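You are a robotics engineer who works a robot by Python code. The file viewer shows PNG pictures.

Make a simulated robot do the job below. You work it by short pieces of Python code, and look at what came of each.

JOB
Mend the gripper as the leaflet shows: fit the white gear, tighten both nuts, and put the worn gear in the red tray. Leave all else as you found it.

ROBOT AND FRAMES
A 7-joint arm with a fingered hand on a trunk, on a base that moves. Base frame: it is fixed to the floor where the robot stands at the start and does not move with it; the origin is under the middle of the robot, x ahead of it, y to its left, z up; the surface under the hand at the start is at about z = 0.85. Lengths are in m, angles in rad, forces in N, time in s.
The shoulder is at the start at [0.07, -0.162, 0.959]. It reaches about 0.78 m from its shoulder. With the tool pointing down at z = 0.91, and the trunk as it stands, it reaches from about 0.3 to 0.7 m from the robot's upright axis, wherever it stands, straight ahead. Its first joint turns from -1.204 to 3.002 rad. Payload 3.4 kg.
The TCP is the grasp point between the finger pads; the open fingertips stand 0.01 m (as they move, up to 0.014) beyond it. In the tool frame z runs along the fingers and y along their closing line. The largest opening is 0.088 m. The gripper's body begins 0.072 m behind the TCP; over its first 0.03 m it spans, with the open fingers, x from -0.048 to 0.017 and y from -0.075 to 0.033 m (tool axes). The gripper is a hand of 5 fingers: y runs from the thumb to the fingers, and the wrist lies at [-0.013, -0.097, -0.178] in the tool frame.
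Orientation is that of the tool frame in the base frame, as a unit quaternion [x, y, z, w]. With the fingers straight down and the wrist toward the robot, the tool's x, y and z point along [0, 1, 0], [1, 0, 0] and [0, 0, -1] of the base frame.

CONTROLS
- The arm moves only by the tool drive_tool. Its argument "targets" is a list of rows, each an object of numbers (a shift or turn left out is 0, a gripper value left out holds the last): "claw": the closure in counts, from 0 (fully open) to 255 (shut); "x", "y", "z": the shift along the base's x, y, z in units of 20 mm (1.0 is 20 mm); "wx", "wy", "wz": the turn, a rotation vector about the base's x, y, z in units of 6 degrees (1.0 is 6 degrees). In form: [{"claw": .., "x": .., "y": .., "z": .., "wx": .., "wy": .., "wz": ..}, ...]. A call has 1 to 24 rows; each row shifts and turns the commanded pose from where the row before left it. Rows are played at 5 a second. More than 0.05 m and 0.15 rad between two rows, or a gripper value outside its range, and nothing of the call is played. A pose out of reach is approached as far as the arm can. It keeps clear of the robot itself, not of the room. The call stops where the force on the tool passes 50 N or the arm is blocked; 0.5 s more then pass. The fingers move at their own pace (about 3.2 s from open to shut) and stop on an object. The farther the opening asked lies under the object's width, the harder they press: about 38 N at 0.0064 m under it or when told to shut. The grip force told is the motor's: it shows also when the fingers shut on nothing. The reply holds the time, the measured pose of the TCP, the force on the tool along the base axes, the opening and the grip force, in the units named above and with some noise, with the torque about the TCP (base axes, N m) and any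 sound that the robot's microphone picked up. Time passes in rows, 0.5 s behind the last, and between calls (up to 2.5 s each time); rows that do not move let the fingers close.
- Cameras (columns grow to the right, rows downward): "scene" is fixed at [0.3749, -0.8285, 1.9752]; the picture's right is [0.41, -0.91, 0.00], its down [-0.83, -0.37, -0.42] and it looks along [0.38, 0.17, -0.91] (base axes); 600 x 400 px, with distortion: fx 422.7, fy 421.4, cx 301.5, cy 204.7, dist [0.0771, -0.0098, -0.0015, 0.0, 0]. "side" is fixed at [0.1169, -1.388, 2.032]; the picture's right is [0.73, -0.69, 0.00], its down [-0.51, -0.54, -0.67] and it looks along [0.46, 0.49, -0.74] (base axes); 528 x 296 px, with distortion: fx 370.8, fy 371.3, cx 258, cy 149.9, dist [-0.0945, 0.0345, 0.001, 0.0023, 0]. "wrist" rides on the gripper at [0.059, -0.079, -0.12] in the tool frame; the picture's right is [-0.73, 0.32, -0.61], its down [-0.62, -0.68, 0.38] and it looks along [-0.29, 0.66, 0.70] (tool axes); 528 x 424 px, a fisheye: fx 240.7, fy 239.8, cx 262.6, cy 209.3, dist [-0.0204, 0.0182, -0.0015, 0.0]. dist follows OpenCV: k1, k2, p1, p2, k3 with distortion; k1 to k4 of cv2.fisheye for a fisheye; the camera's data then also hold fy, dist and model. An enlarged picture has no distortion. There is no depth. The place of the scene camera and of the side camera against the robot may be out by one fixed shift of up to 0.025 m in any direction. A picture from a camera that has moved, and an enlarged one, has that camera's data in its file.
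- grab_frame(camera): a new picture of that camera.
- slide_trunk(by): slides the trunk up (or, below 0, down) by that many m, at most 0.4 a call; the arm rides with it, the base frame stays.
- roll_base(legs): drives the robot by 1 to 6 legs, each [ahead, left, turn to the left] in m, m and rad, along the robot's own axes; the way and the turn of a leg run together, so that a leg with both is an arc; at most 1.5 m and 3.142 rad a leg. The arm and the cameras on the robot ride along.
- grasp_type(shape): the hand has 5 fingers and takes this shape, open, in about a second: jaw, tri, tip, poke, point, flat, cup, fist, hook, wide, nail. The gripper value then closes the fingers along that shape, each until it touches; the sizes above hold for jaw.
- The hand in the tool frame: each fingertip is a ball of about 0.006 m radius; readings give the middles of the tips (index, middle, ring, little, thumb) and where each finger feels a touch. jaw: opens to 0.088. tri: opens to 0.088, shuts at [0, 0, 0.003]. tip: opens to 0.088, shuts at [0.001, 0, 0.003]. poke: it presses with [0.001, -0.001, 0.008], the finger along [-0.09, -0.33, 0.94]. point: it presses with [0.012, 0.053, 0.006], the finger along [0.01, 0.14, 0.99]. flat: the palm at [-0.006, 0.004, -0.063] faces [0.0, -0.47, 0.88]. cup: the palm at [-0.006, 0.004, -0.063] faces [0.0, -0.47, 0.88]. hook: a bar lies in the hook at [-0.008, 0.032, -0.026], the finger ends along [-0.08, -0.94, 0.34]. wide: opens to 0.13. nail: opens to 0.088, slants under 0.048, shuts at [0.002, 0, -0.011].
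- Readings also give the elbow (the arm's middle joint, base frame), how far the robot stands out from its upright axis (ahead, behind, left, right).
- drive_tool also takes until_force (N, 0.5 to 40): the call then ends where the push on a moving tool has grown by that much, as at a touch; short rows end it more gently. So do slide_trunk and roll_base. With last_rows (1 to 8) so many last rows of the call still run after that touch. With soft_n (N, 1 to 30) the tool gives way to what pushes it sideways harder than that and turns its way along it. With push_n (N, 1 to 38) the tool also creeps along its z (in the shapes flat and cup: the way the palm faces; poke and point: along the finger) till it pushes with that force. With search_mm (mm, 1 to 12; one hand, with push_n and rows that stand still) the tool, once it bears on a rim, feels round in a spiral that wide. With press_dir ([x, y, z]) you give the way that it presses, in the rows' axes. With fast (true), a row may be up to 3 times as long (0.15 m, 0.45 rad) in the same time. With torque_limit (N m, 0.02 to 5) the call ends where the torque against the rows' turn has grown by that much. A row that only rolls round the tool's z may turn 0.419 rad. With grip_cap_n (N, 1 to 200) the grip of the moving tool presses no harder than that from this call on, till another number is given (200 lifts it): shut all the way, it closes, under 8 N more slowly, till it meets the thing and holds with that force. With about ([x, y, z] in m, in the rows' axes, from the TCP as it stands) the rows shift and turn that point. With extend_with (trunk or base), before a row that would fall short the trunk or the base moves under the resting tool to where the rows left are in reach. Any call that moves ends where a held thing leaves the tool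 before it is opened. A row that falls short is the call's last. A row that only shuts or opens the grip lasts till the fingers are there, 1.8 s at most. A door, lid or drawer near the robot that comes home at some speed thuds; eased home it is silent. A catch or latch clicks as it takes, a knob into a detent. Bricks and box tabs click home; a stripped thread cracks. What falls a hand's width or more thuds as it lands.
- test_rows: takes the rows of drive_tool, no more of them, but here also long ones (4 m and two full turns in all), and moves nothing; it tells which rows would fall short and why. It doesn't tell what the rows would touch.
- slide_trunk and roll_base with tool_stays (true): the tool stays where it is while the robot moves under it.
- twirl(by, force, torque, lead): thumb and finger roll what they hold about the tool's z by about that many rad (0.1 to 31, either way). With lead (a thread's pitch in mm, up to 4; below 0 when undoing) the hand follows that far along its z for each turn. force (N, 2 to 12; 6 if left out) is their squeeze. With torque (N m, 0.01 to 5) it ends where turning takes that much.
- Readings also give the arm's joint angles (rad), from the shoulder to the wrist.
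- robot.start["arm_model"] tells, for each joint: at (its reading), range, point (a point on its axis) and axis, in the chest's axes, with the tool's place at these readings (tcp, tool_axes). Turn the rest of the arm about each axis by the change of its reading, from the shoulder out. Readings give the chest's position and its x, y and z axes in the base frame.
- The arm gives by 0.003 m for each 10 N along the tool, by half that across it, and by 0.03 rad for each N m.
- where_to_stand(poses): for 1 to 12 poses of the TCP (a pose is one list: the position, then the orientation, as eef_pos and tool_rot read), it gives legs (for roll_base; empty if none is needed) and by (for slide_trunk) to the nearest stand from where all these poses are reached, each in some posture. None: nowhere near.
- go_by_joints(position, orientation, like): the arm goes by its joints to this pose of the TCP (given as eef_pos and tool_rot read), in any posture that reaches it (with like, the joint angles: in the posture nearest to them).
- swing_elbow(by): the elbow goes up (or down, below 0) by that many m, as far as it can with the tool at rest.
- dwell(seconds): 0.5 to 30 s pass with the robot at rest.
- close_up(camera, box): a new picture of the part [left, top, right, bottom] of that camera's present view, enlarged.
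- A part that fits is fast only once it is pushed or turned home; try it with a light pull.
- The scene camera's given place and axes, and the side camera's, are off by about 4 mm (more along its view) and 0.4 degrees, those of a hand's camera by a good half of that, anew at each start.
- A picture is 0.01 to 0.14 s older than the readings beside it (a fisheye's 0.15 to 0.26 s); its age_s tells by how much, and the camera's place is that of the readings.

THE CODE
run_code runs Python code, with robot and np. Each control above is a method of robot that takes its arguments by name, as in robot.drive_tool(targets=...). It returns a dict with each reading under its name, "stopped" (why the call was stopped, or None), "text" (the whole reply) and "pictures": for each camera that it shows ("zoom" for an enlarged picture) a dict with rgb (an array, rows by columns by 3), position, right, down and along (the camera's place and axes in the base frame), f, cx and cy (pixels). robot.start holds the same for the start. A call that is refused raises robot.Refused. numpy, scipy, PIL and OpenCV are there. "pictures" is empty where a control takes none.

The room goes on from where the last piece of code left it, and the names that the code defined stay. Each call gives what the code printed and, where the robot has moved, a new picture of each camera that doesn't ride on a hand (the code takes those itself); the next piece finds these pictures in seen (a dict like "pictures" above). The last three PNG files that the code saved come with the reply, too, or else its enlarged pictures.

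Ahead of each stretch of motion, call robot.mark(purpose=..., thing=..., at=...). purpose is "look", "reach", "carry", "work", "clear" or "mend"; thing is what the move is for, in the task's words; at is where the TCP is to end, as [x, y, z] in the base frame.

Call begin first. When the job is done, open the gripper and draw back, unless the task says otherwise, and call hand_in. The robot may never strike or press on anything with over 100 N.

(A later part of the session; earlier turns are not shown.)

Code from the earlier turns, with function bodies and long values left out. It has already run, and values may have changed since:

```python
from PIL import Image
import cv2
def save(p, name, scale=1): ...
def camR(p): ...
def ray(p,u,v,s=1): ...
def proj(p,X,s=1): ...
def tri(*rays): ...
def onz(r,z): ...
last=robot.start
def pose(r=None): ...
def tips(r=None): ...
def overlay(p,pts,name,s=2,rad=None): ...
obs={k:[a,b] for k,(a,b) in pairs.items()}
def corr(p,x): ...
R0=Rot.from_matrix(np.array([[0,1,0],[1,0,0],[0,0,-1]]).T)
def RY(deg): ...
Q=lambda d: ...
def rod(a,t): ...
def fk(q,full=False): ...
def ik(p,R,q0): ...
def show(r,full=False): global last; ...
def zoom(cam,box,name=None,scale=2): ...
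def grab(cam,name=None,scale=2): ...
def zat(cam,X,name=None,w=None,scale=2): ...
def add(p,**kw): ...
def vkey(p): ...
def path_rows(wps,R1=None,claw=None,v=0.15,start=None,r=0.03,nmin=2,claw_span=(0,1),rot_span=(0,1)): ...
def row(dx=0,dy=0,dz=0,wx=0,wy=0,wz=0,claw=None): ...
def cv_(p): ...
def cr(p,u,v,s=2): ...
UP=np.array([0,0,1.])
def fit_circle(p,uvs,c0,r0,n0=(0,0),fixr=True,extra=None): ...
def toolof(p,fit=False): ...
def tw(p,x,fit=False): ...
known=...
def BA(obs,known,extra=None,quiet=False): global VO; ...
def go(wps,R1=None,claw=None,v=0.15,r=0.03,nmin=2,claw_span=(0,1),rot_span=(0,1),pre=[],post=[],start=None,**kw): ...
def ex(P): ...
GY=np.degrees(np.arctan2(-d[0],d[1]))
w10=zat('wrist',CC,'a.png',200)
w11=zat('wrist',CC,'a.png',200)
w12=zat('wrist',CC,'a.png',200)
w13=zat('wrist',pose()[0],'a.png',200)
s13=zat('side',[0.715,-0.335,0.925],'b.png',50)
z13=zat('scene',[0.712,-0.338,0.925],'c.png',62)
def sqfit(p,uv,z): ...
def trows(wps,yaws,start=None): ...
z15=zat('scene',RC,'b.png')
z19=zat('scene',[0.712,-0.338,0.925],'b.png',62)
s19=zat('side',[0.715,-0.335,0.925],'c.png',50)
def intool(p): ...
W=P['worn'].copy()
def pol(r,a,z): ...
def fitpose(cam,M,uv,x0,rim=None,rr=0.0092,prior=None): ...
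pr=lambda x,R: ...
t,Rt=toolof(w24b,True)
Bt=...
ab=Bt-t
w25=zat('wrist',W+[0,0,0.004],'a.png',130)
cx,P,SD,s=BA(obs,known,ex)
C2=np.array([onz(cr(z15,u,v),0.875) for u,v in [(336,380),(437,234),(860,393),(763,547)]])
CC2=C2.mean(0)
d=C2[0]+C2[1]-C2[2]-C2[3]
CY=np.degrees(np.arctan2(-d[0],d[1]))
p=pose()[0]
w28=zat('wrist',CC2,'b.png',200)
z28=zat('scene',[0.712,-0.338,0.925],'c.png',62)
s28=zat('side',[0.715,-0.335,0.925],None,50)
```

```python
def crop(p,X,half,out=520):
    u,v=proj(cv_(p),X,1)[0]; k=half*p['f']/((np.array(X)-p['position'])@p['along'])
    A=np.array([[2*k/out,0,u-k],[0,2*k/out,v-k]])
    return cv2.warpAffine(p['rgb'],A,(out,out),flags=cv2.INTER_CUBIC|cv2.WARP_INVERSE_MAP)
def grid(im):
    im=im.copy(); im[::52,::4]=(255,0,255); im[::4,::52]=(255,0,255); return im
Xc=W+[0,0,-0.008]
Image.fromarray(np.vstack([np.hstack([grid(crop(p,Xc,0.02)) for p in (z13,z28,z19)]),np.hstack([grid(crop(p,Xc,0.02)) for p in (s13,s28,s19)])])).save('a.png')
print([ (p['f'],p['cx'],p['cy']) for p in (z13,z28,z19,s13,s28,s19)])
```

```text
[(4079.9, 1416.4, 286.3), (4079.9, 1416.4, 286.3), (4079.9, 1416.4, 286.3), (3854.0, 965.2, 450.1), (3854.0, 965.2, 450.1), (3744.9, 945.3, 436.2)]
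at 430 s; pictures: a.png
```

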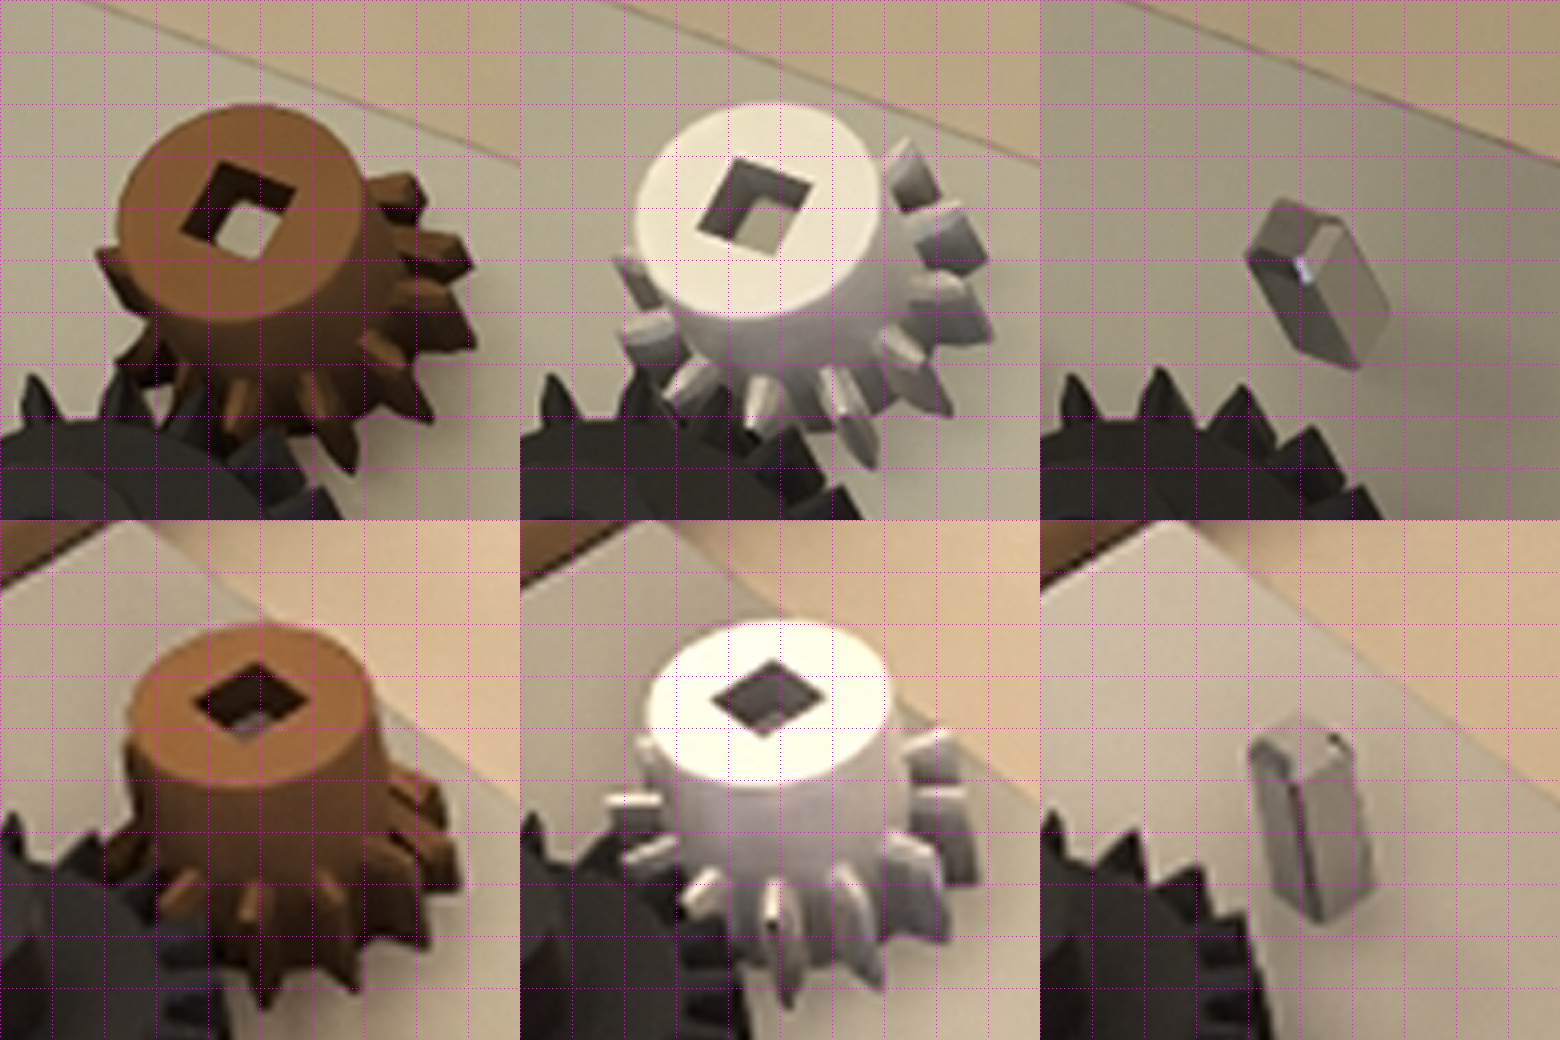

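```python
J=[]
for p in (z13,s13):
    k=0.02*p['f']/((Xc-p['position'])@p['along'])
    J.append(np.array([(proj(cv_(p),W+0.001*e)-proj(cv_(p),W))[0]*520/(2*k) for e in np.eye(3)]).T)
J=np.vstack(J); print(J); print('shift mm',np.linalg.lstsq(J,[-4.2,-3.8,-3.3,-3.5],rcond=None)[0], np.sqrt(np.diag(np.linalg.inv(J.T@J))))
add(z15,c2FL=(336,380),c2BL=(437,234),c2FR=(763,547),c2H=(422,320),bBL=(407,207))
add(w28,c2FL=(150,350),c2BL=(343,127),c2FR=(785,766),c2H=(314,267),bBL=(238,42))
cx,P,SD,s=BA(obs,known,ex)
for k in ['c2FL','c2BL','c2FR','c2H','r1','r4','studL','studR']: print(k,P[k])
t,R=toolof(w28,True); print(t,pose()[0])
```

```text
[[  6.7457 -11.3146  -3.2858]
 [-10.6352  -4.78    -5.9266]
 [ 10.4701  -7.7455  -1.7567]
 [ -6.0687  -6.3741  -9.5463]]
shift mm [0.0965 0.4693 0.0149] [0.1267 0.1929 0.2719]
outlier bFR side (478, 543) [-2.3196 -1.5815]
outlier known wrist (610, 300) [-2.4934  0.9798]
outlier known wrist (739, 204) [0.3204 4.5548]
c2FL [ 0.8223 -0.0607  0.8746]
c2BL [ 0.872  -0.0594  0.8749]
c2FR [ 0.8255 -0.1886  0.8746]
c2H [ 0.8476 -0.0707  0.8747]
r1 [ 0.8215 -0.0913  0.8691]
r4 [ 0.8232 -0.1605  0.8691]
studL [ 0.707 -0.288  0.943]
studR [ 0.711  -0.394   0.9432]
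[ 0.849  -0.1241  0.9007] [ 0.8474 -0.1227  0.9013]
at 430 s; pictures: none, as the robot has not moved
```

```python
CC2=(P['c2BL']+P['c2FR'])/2; t=0.7*t+0.3*pose()[0]
go([CC2+[0.0006,0,0.0002]],RY(1.4),v=0.035,start=(t,R),post=[row()])
w29=zat('wrist',CC2,None,200)
print(toolof(w29)[0])
show(robot.drive_tool(targets=[row(claw=255)],grip_cap_n=10))
w30=zat('wrist',CC2,'a.png',200)
s30=zat('side',CC2,'b.png',60)
```

```text
t: 431.5 | eef_pos: [0.8512, -0.1232, 0.8743] | wrist_force: [0.0, -0.3, -0.2] | torque: [0.03, 0.0, 0.02] | opening: 0.0644 | grasp_force: 0.1 | fingertips: [[0.0076, 0.0377, 0.0027], [-0.0072, 0.0394, 0.0037], [-0.0215, -0.0063, -0.0464], [-0.03, -0.0072, -0.0521], [-0.0002, -0.0398, 0.0014]] | joints allow a turn about the tool's z of: [1.222, -0.349] | rot [0.08 0.24 1.3 ]
[ 0.8506 -0.1256  0.8736]
t: 433.2 | eef_pos: [0.8512, -0.1233, 0.874] | wrist_force: [-0.2, -0.4, 0.9] | mean force: [0.0, 0.23, 0.07] | torque: [0.03, 0.0, -0.01] | opening: 0.0385 | grasp_force: 10.0 | fingertips: [[0.0067, 0.023, 0.0037], [-0.0077, 0.0228, 0.0024], [-0.0198, -0.0059, -0.0503], [-0.0298, -0.0067, -0.0548], [0.0002, -0.0252, 0.0017]] | touch: [[0.0078, 0.0275, -0.0143], -, -, -, [0.0009, -0.0205, -0.0009]] | joints allow a turn about the tool's z of: [1.222, -0.349] | rot [0.   0.16 1.13]
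at 433 s; pictures: scene, side, a.png, b.png
```

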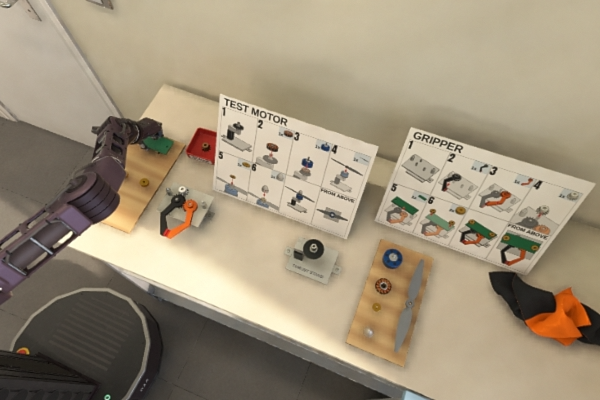

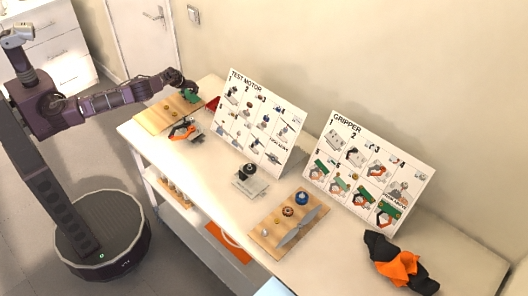

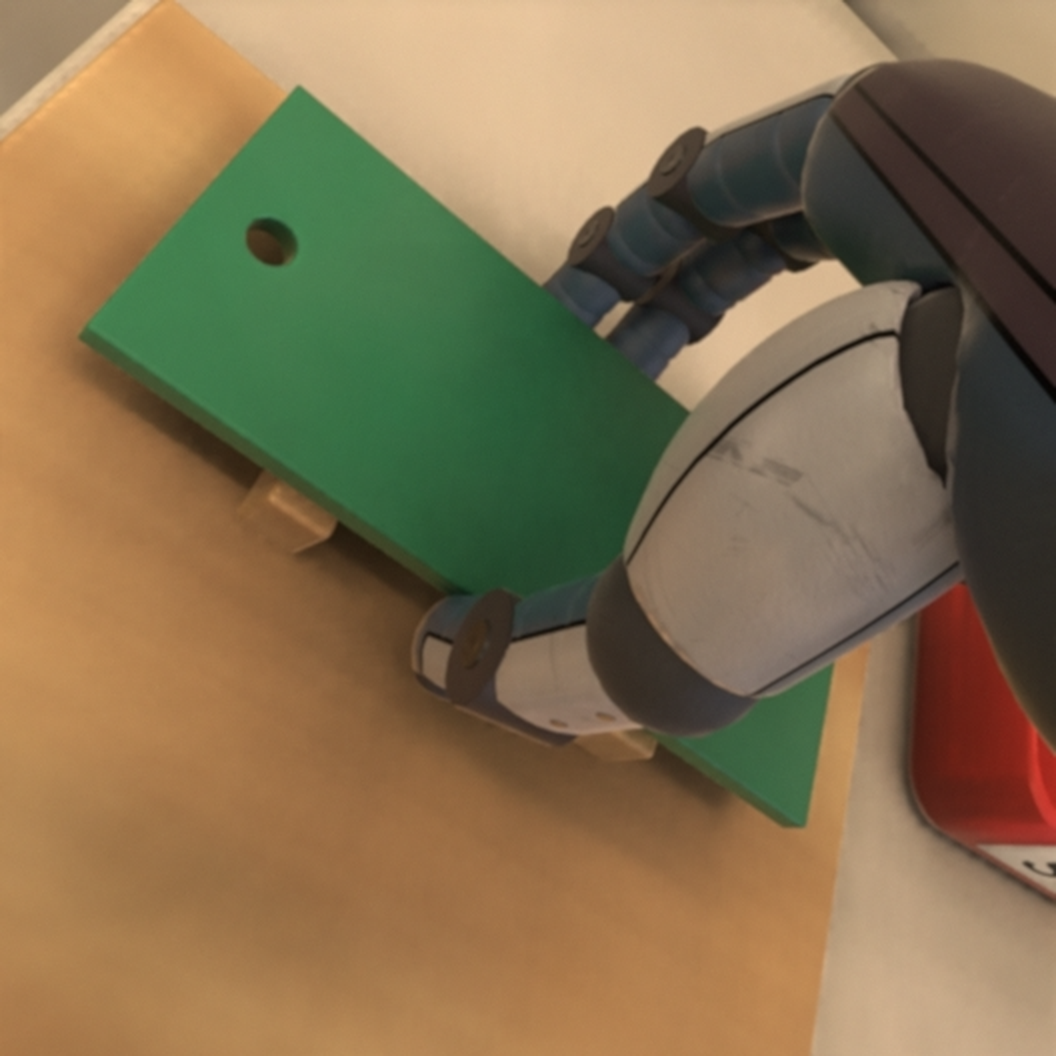

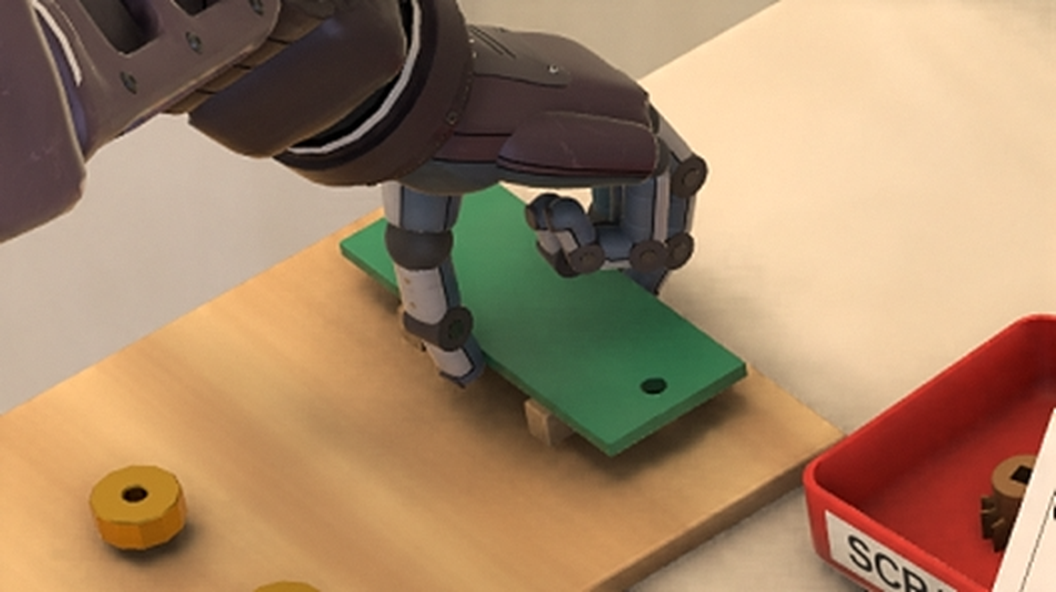

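```python
w31=zat('wrist',CC2,'a.png',200)
s31=zat('side',CC2,'b.png',60)
z31=zat('scene',CC2,'c.png',70)
```

```text
at 433 s; pictures: a.png, b.png, c.png
```

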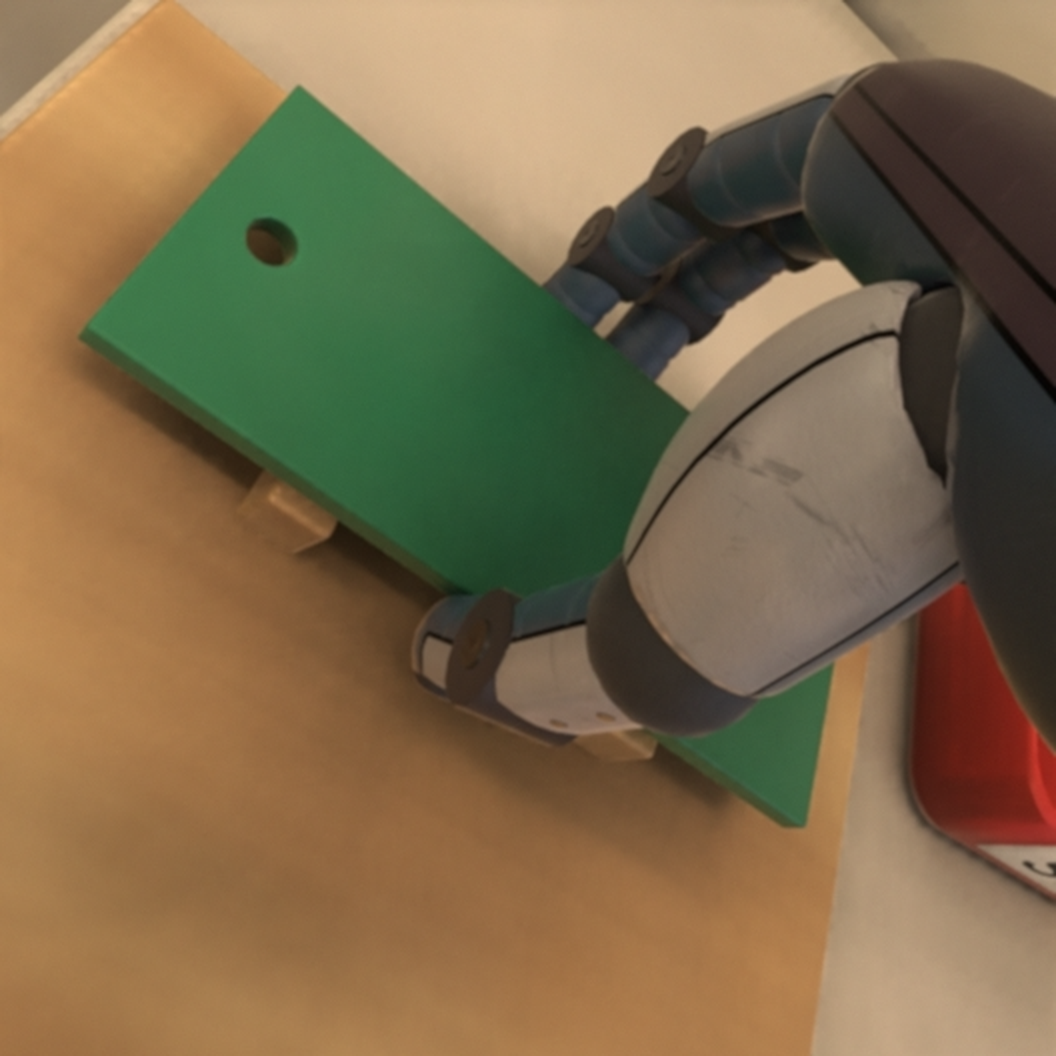

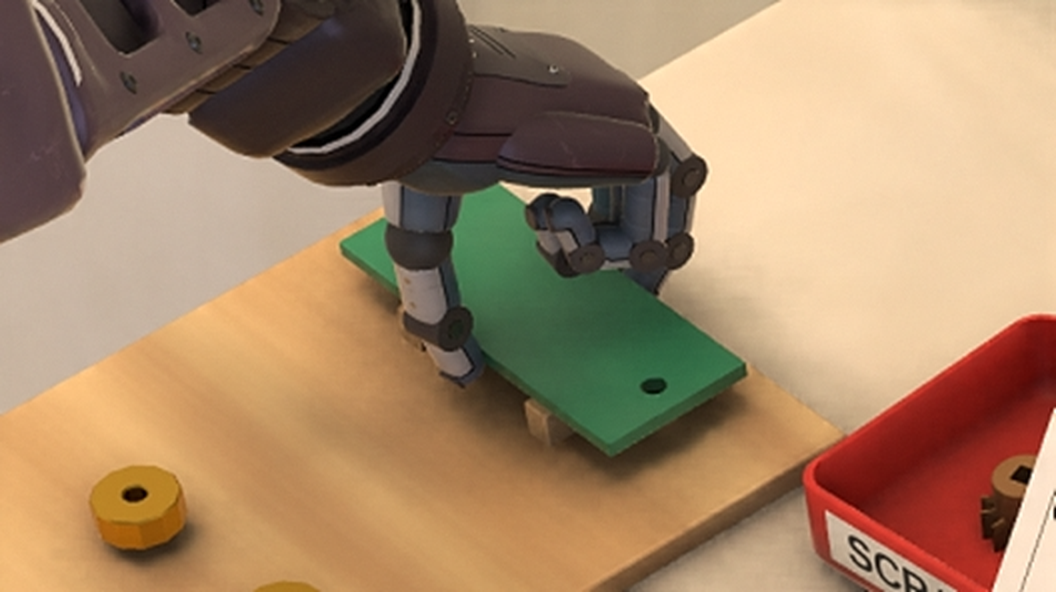

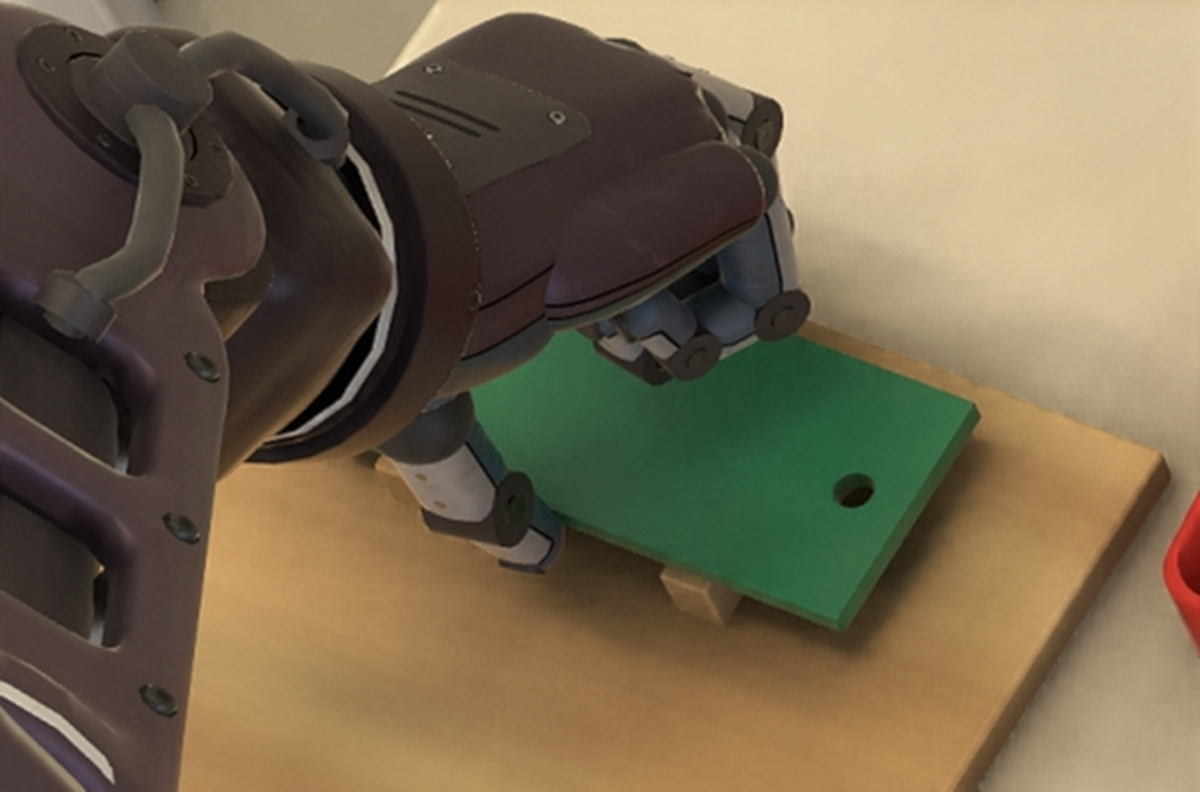

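```python
robot.mark(purpose='mend',thing='green cover',at=[CC2[0],CC2[1],0.875])
show(robot.drive_tool(targets=[row(claw=75)]))
w32=zat('wrist',CC2,'a.png',200)
s32=zat('side',CC2,'b.png',60)
z32=zat('scene',CC2,'c.png',70)
```

```text
t: 434.5 | eef_pos: [0.8513, -0.1232, 0.8744] | wrist_force: [-0.4, 0.0, 0.4] | mean force: [-0.03, -0.01, -0.34] | torque: [-0.01, 0.04, -0.02] | opening: 0.0618 | grasp_force: 0.1 | fingertips: [[0.0069, 0.0374, 0.0033], [-0.0074, 0.0372, 0.0034], [-0.0204, -0.0065, -0.0469], [-0.031, -0.0071, -0.0533], [-0.0001, -0.0373, 0.0032]] | joints allow a turn about the tool's z of: [1.222, -0.349] | rot [0.   0.16 1.13]
at 435 s; pictures: scene, side, a.png, b.png, c.png
```

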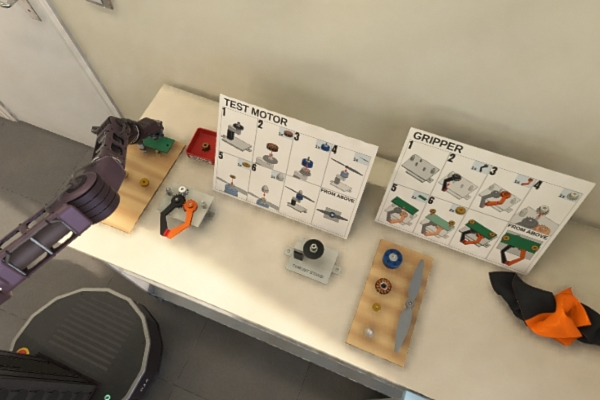

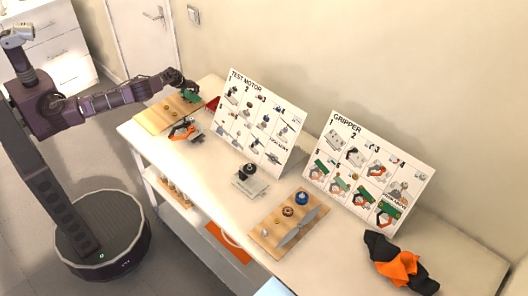

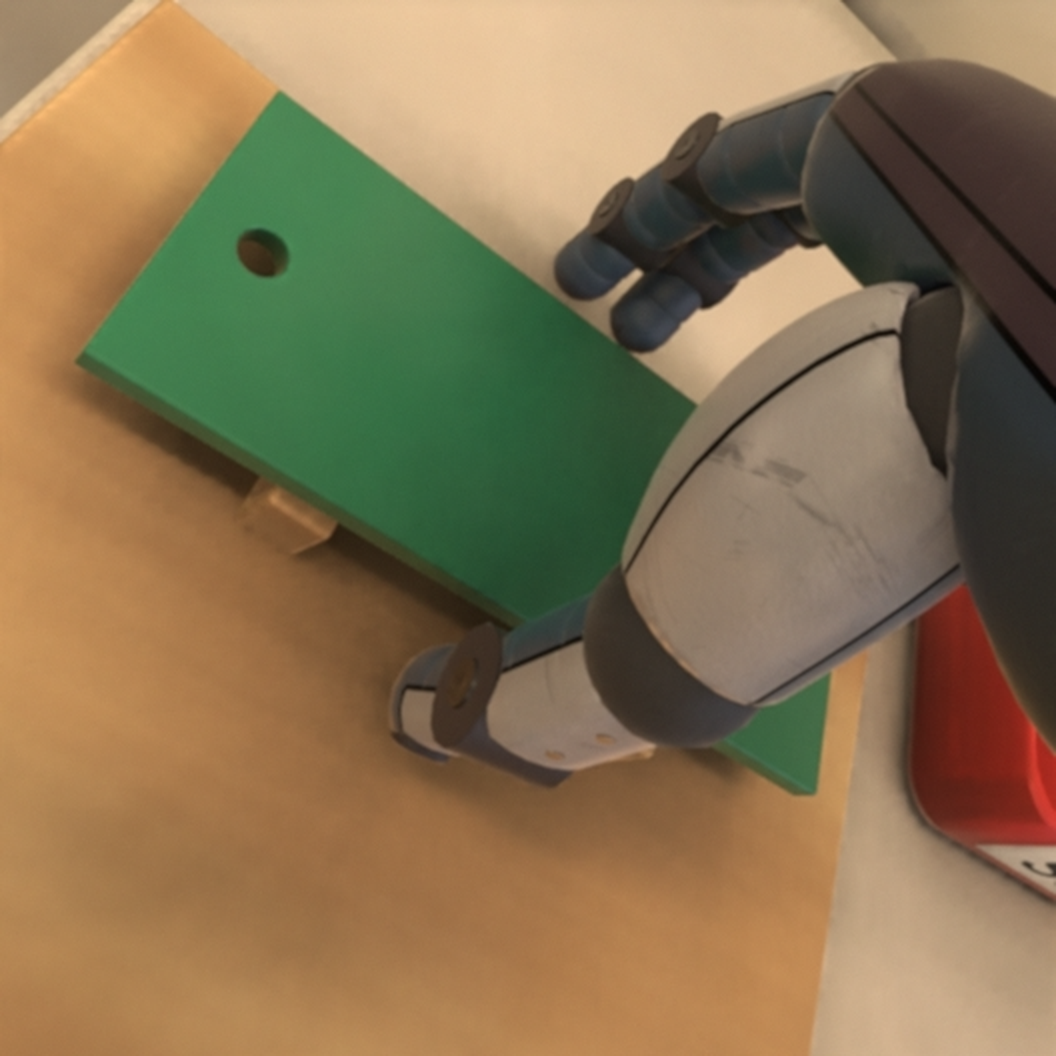

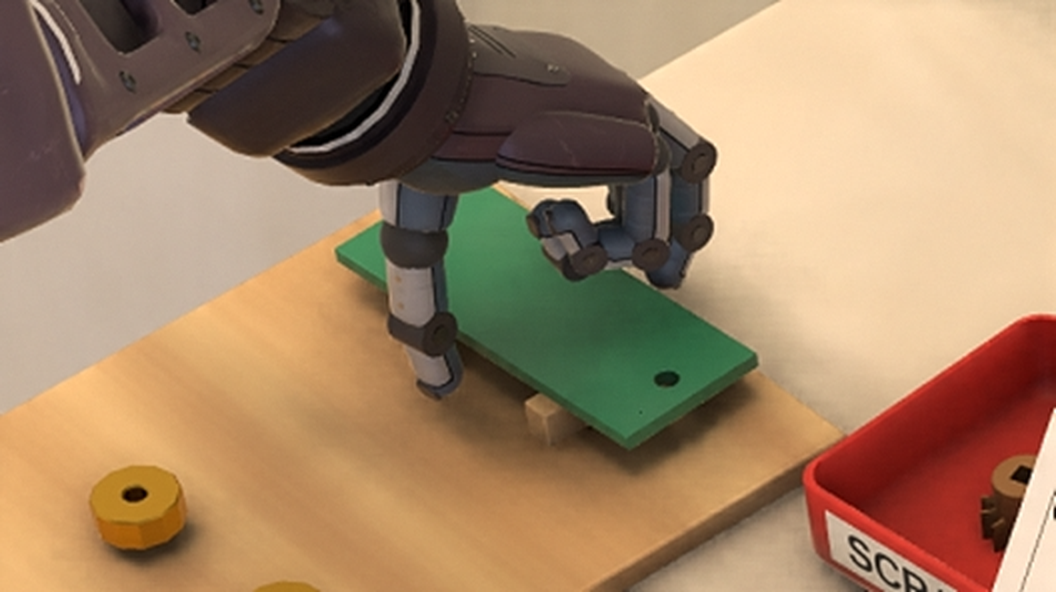

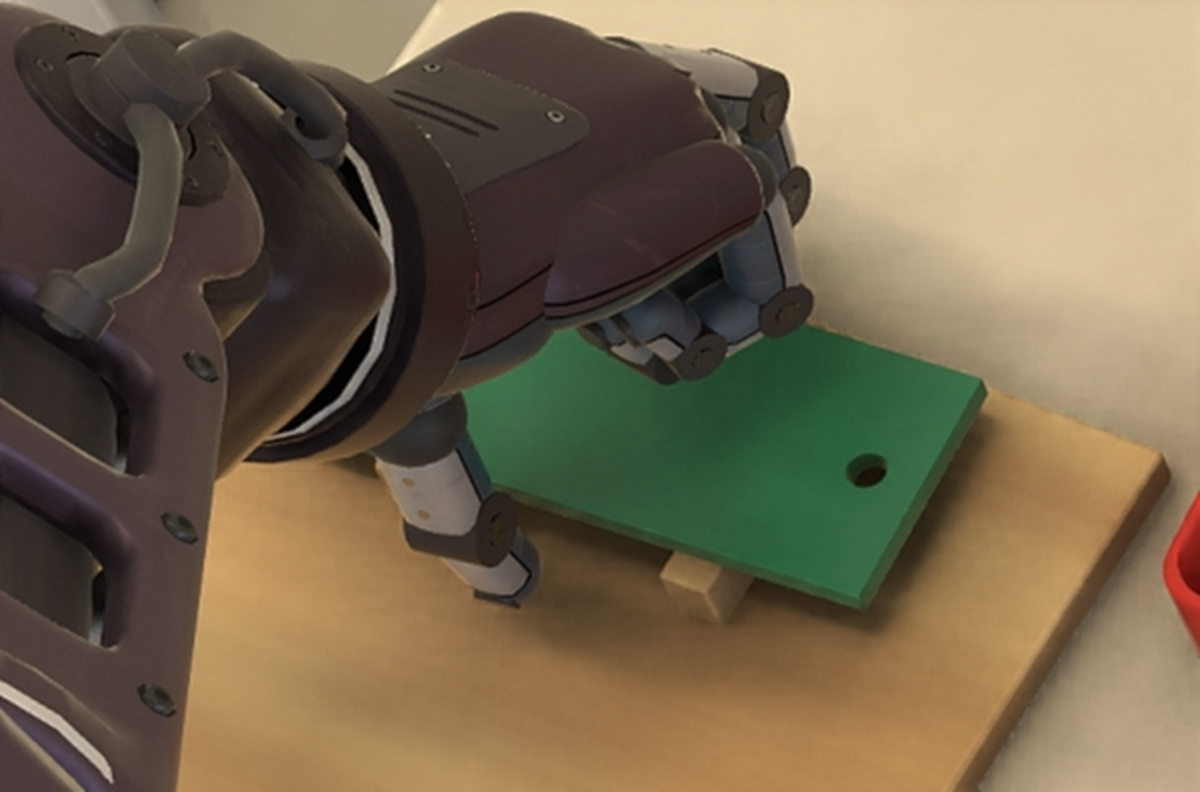

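```python
CM=np.array([[-0.02475,0.064,0],[0.02475,0.064,0],[-0.02475,-0.064,0],[0,0.053,0]])
def covfit(cam,uv,x0):
    return fitpose(cam,CM[:len(uv)],uv,x0)
def toolflip(p):
    q=intool(p); F=R0.as_matrix()
    for k in('position','right','down','along'): q[k]=F@q[k]
    return q
for n,p,uv in [('w10',w10,[(73,331),(286,87),(784,827)]),('w11',w11,[(80,329),(294,86),(794,831)]),('w12',w12,[(225,284),(428,53),(926,758),(400,200)]),('w13',w13,[(72,324),(286,85),(788,829),(257,239)]),('w30',w30,[(86,330),(300,85),(805,826),(272,242)]),('w32',w32,[(81,354),(280,90),(815,794),(263,253)])]:
    x,sd,e=covfit(toolflip(p),uv,np.zeros(6)); print(n,x[:3],np.degrees(x[3:]),sd[:3],e)
C3=np.array([onz(cr(z32,u,v),0.8747) for u,v in [(982,379),(860,600),(866,470)]]); print(C3)
print([onz(cr(s32,u,v),0.8747) for u,v in [(334,248),(627,438),(757,354),(666,379)]])
add(w32,bBL=(170,0,3),c3FL=(81,354),c3FR=(815,794)); add(s32,c3FL=(334,248),c3FR=(627,438)); add(z32,c3FR=(860,600))
cx,P,SD,s=BA(obs,known,ex)
x,sd,e=covfit(cv_(w32),uv,np.r_[CC2,0,0,0]); print(x[:3],np.degrees(x[3:]),toolof(w32,True)[0])
```

```text
w10 [ 0.0002 -0.0001  0.0001] [ 0.3163 -1.7759  0.0601] [0.0003 0.0001 0.0003] 2.2737367544323206e-13
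w11 [0.0004 0.0002 0.001 ] [ 0.3042 -1.6284 -0.0584] [0.0003 0.0001 0.0003] 3.410605131648481e-13
w12 [0.0008 0.0005 0.0001] [-2.4611 -1.8851 -0.2557] [0.0003 0.0001 0.0003] 2.2806339424971043
w13 [0.0003 0.0004 0.0007] [-0.4235 -1.343  -0.5098] [0.0003 0.0001 0.0003] 2.3998949252685975
w30 [ 0.0002 -0.0001  0.0012] [-0.5686 -2.3434 -0.0131] [0.0003 0.0001 0.0003] 1.9706359049130242
w32 [0.0015 0.0002 0.0008] [-0.5254 -2.0661  3.5567] [0.0003 0.0001 0.0003] 1.4219346413550227
[[ 0.8813 -0.185   0.8747]
 [ 0.8316 -0.1897  0.8747]
 [ 0.8557 -0.176   0.8747]]
[array([ 0.8208, -0.0611,  0.8747]), array([ 0.8317, -0.1885,  0.8747]), array([ 0.8809, -0.1845,  0.8747]), array([ 0.8553, -0.1754,  0.8747])]
outlier bFR side (478, 543) [-2.2467 -1.6083]
outlier known wrist (610, 300) [-2.4631  0.9509]
outlier known wrist (739, 204) [0.344  4.5241]
[ 0.8514 -0.1243  0.8746] [-0.4782 -2.0342  4.7768] [ 0.85   -0.1245  0.8737]
at 435 s; pictures: none, as the robot has not moved
```

```python
show(robot.drive_tool(targets=[row(0.0008,0.0001,0.0007,0,0,1.85)]*2+[row()]))
w33=zat('wrist',CC2,'a.png',200)
```

```text
t: 435.2 | eef_pos: [0.8511, -0.1239, 0.8768] | wrist_force: [-0.7, 0.0, -0.4] | torque: [0.01, -0.02, -0.05] | opening: 0.0618 | grasp_force: 0.0 | fingertips: [[0.0069, 0.0374, 0.0033], [-0.0074, 0.0372, 0.0034], [-0.0204, -0.0065, -0.0469], [-0.0304, -0.0075, -0.0526], [-0.0001, -0.0373, 0.0032]] | joints allow a turn about the tool's z of: [1.222, -0.175] | rot [0.08 0.24 4.62]
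at 435 s; pictures: scene, side, a.png
```

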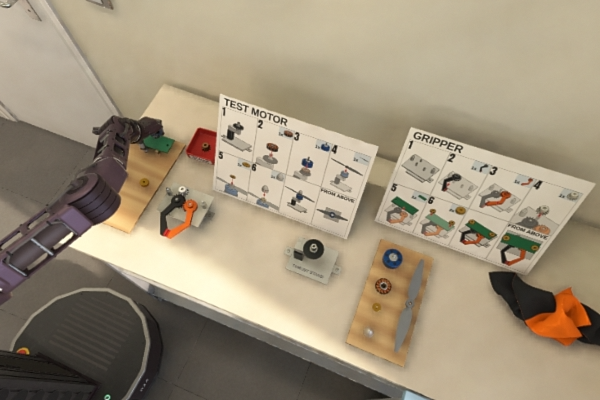

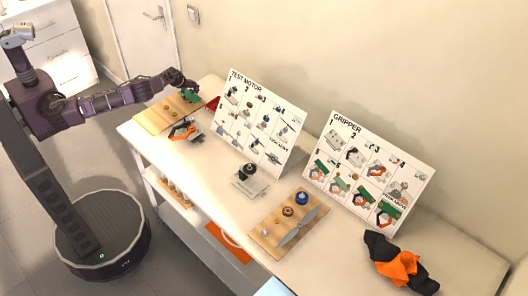

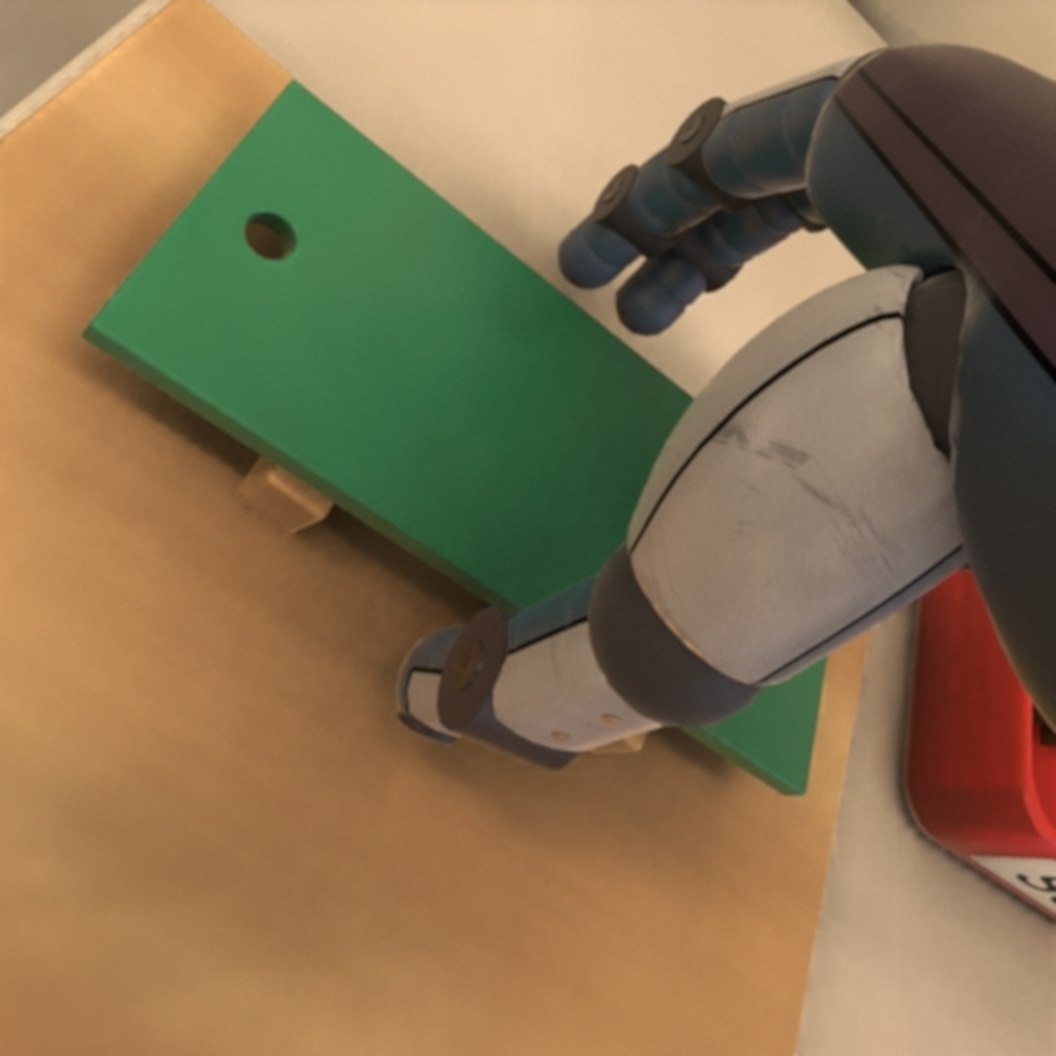

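```python
x,sd,e=covfit(toolflip(w33),[(88,327),(294,79),(805,794),(271,236)],np.zeros(6)); print(x[:3],np.degrees(x[3:]),e)
if -0.0015<x[2]<0.0004:
    show(robot.drive_tool(targets=[row(claw=255),row(),row()],grip_cap_n=6))
    w34=zat('wrist',CC2,'a.png',200)
    s34=zat('side',CC2,'b.png',60)
```

```text
[ 0.0005  0.0001 -0.0007] [-0.7006 -1.8999  1.2612] 1.3233827420175146
t: 437.1 | eef_pos: [0.8509, -0.1238, 0.8764] | wrist_force: [0.7, 0.2, 0.3] | mean force: [-0.01, 0.24, 0.27] | torque: [0.0, 0.0, 0.01] | opening: 0.045 | grasp_force: 5.8 | fingertips: [[0.007, 0.0279, 0.0029], [-0.0074, 0.0276, 0.0034], [-0.0211, -0.0058, -0.0516], [-0.0304, -0.007, -0.0567], [-0.0004, -0.031, 0.002]] | touch: [[0.0071, 0.0241, 0.003], [-0.0072, 0.0244, 0.0026], -, -, [0.0, -0.0256, 0.0018]] | joints allow a turn about the tool's z of: [1.222, -0.175] | rot [0.16 0.32 4.62]
at 437 s; pictures: scene, side, a.png, b.png
```

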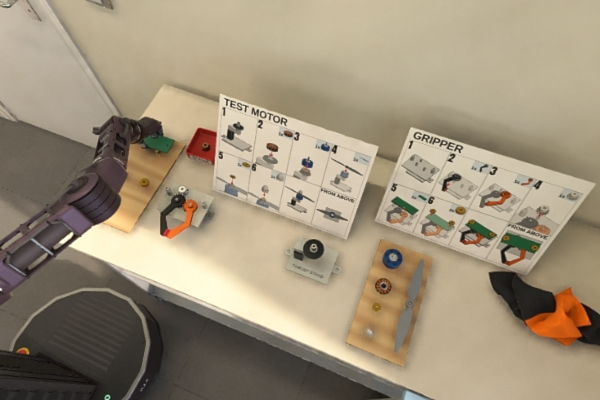

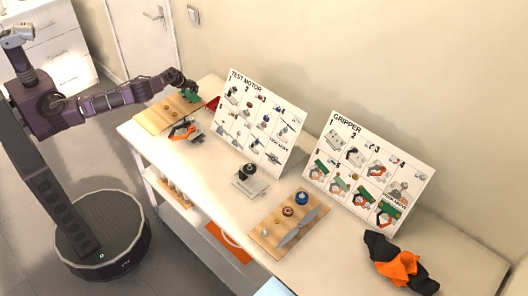

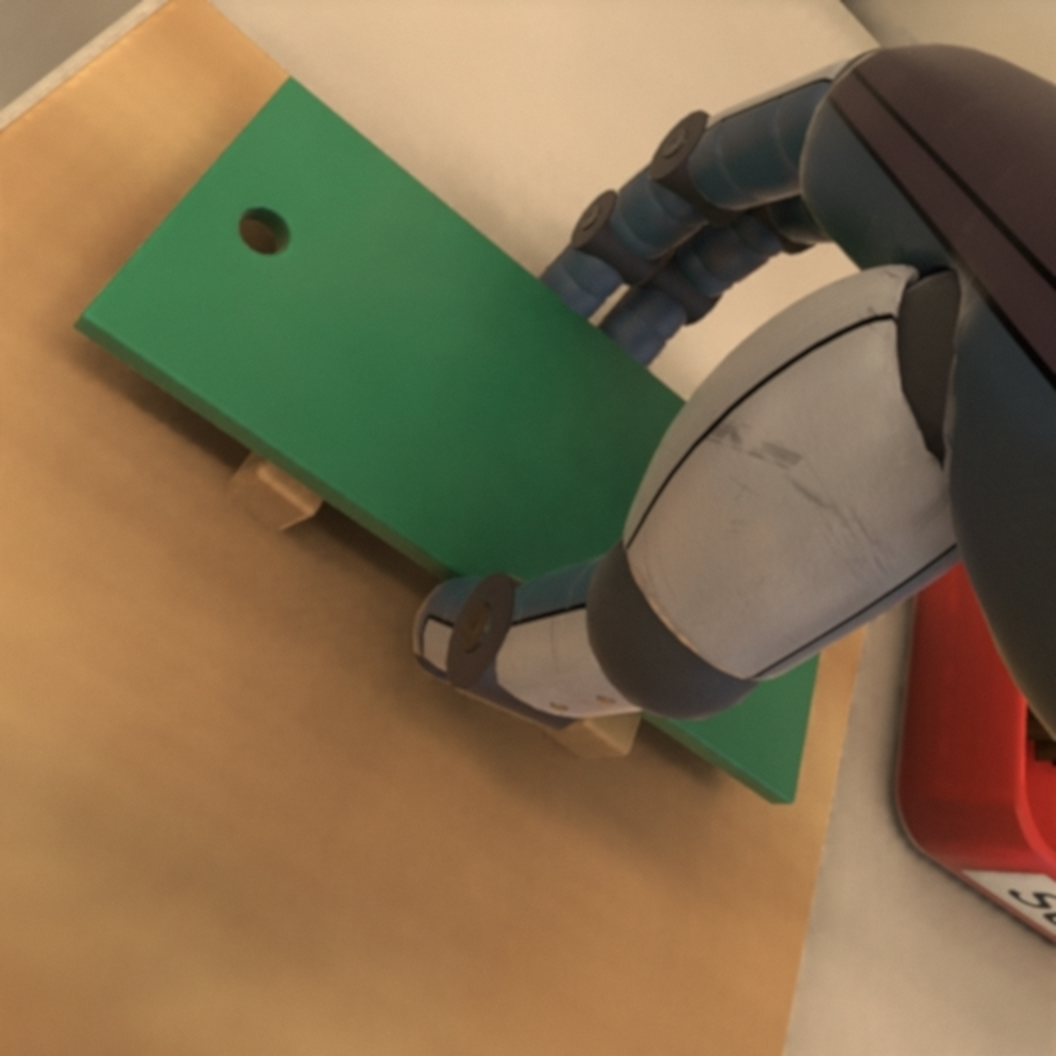

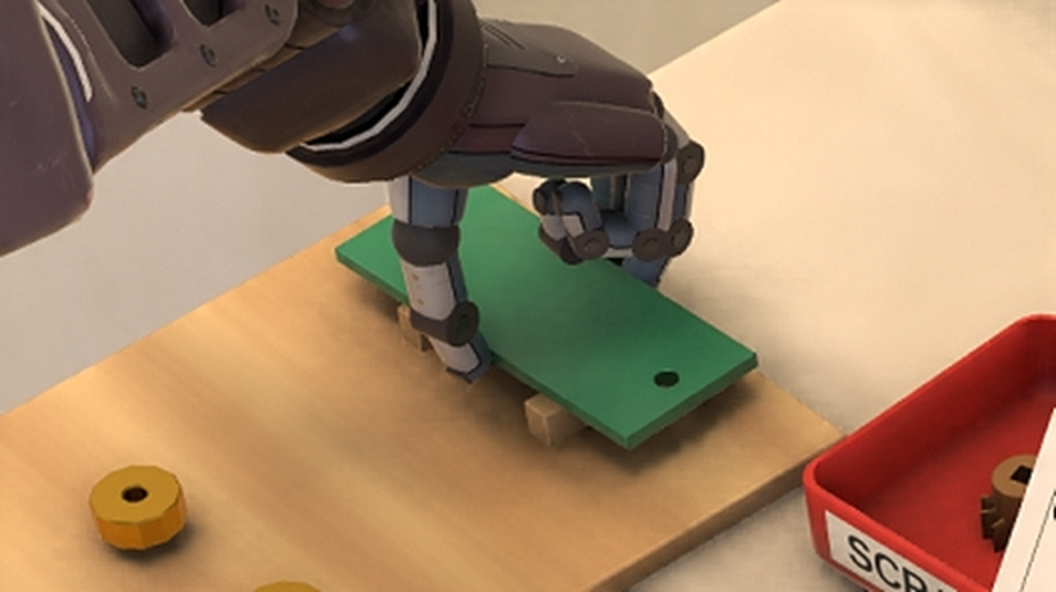

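```python
SC=(P['studL']+P['studR'])/2
robot.mark(purpose='carry',thing='green cover',at=[SC[0],SC[1],0.936])
show(robot.drive_tool(targets=[row(dz=0.002),row(dz=0.004),row(dz=0.005)]))
print(last.get('touch'))
ok=last['opening']>0.042 and all(last['touch'][i] is not None and not isinstance(last['touch'][i],str) and 0<last['touch'][i][2]<0.006 for i in (0,1,4)) if not isinstance(last.get('touch'),str) else last['opening']>0.042
if ok:
    p=pose()[0]
    go([[p[0],p[1],0.96],[0.74,-0.24,0.985],[SC[0],SC[1],0.985],[SC[0],SC[1],0.958]],RY(GY-0.3),v=0.085,r=0.025,post=[row()])
w35=zat('wrist',pose()[0]+[-0.005,0,-0.008],'a.png',220)
s35=zat('side',pose()[0]+[0,0,-0.01],'b.png',60)
z35=zat('scene',pose()[0]+[0,0,-0.01],'c.png',70)
```

```text
t: 438.1 | eef_pos: [0.8506, -0.1241, 0.8878] | wrist_force: [-0.3, 0.4, -0.5] | torque: [0.01, 0.01, 0.01] | opening: 0.045 | grasp_force: 6.6 | fingertips: [[0.007, 0.0279, 0.0029], [-0.0074, 0.0276, 0.0034], [-0.021, -0.0041, -0.0554], [-0.0308, -0.0057, -0.0592], [-0.0004, -0.031, 0.002]] | touch: [[0.0074, 0.024, 0.0034], [-0.008, 0.0239, 0.0031], -, -, [0.0006, -0.0266, 0.0019]] | joints allow a turn about the tool's z of: [1.222, -1.047] | rot [0.16 0.32 4.62]
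[[0.0074, 0.024, 0.0034], [-0.008, 0.0239, 0.0031], None, None, [0.0006, -0.0266, 0.0019]]
t: 442.7 | eef_pos: [0.709, -0.3402, 0.957] | wrist_force: [0.5, 0.9, -1.2] | torque: [-0.02, 0.03, -0.03] | opening: 0.0453 | grasp_force: 5.6 | fingertips: [[0.007, 0.0279, 0.0029], [-0.0074, 0.0276, 0.0034], [-0.021, -0.0041, -0.0554], [-0.0308, -0.0057, -0.0592], [-0.0012, -0.0312, 0.0034]] | touch: [[0.0069, 0.0241, 0.0033], [-0.0072, 0.0244, 0.0028], -, -, [-0.0014, -0.026, 0.0018]] | joints allow a turn about the tool's z of: [1.571, -1.396] | rot [-0.16  0.    1.94]
at 443 s; pictures: scene, side, a.png, b.png, c.png
```

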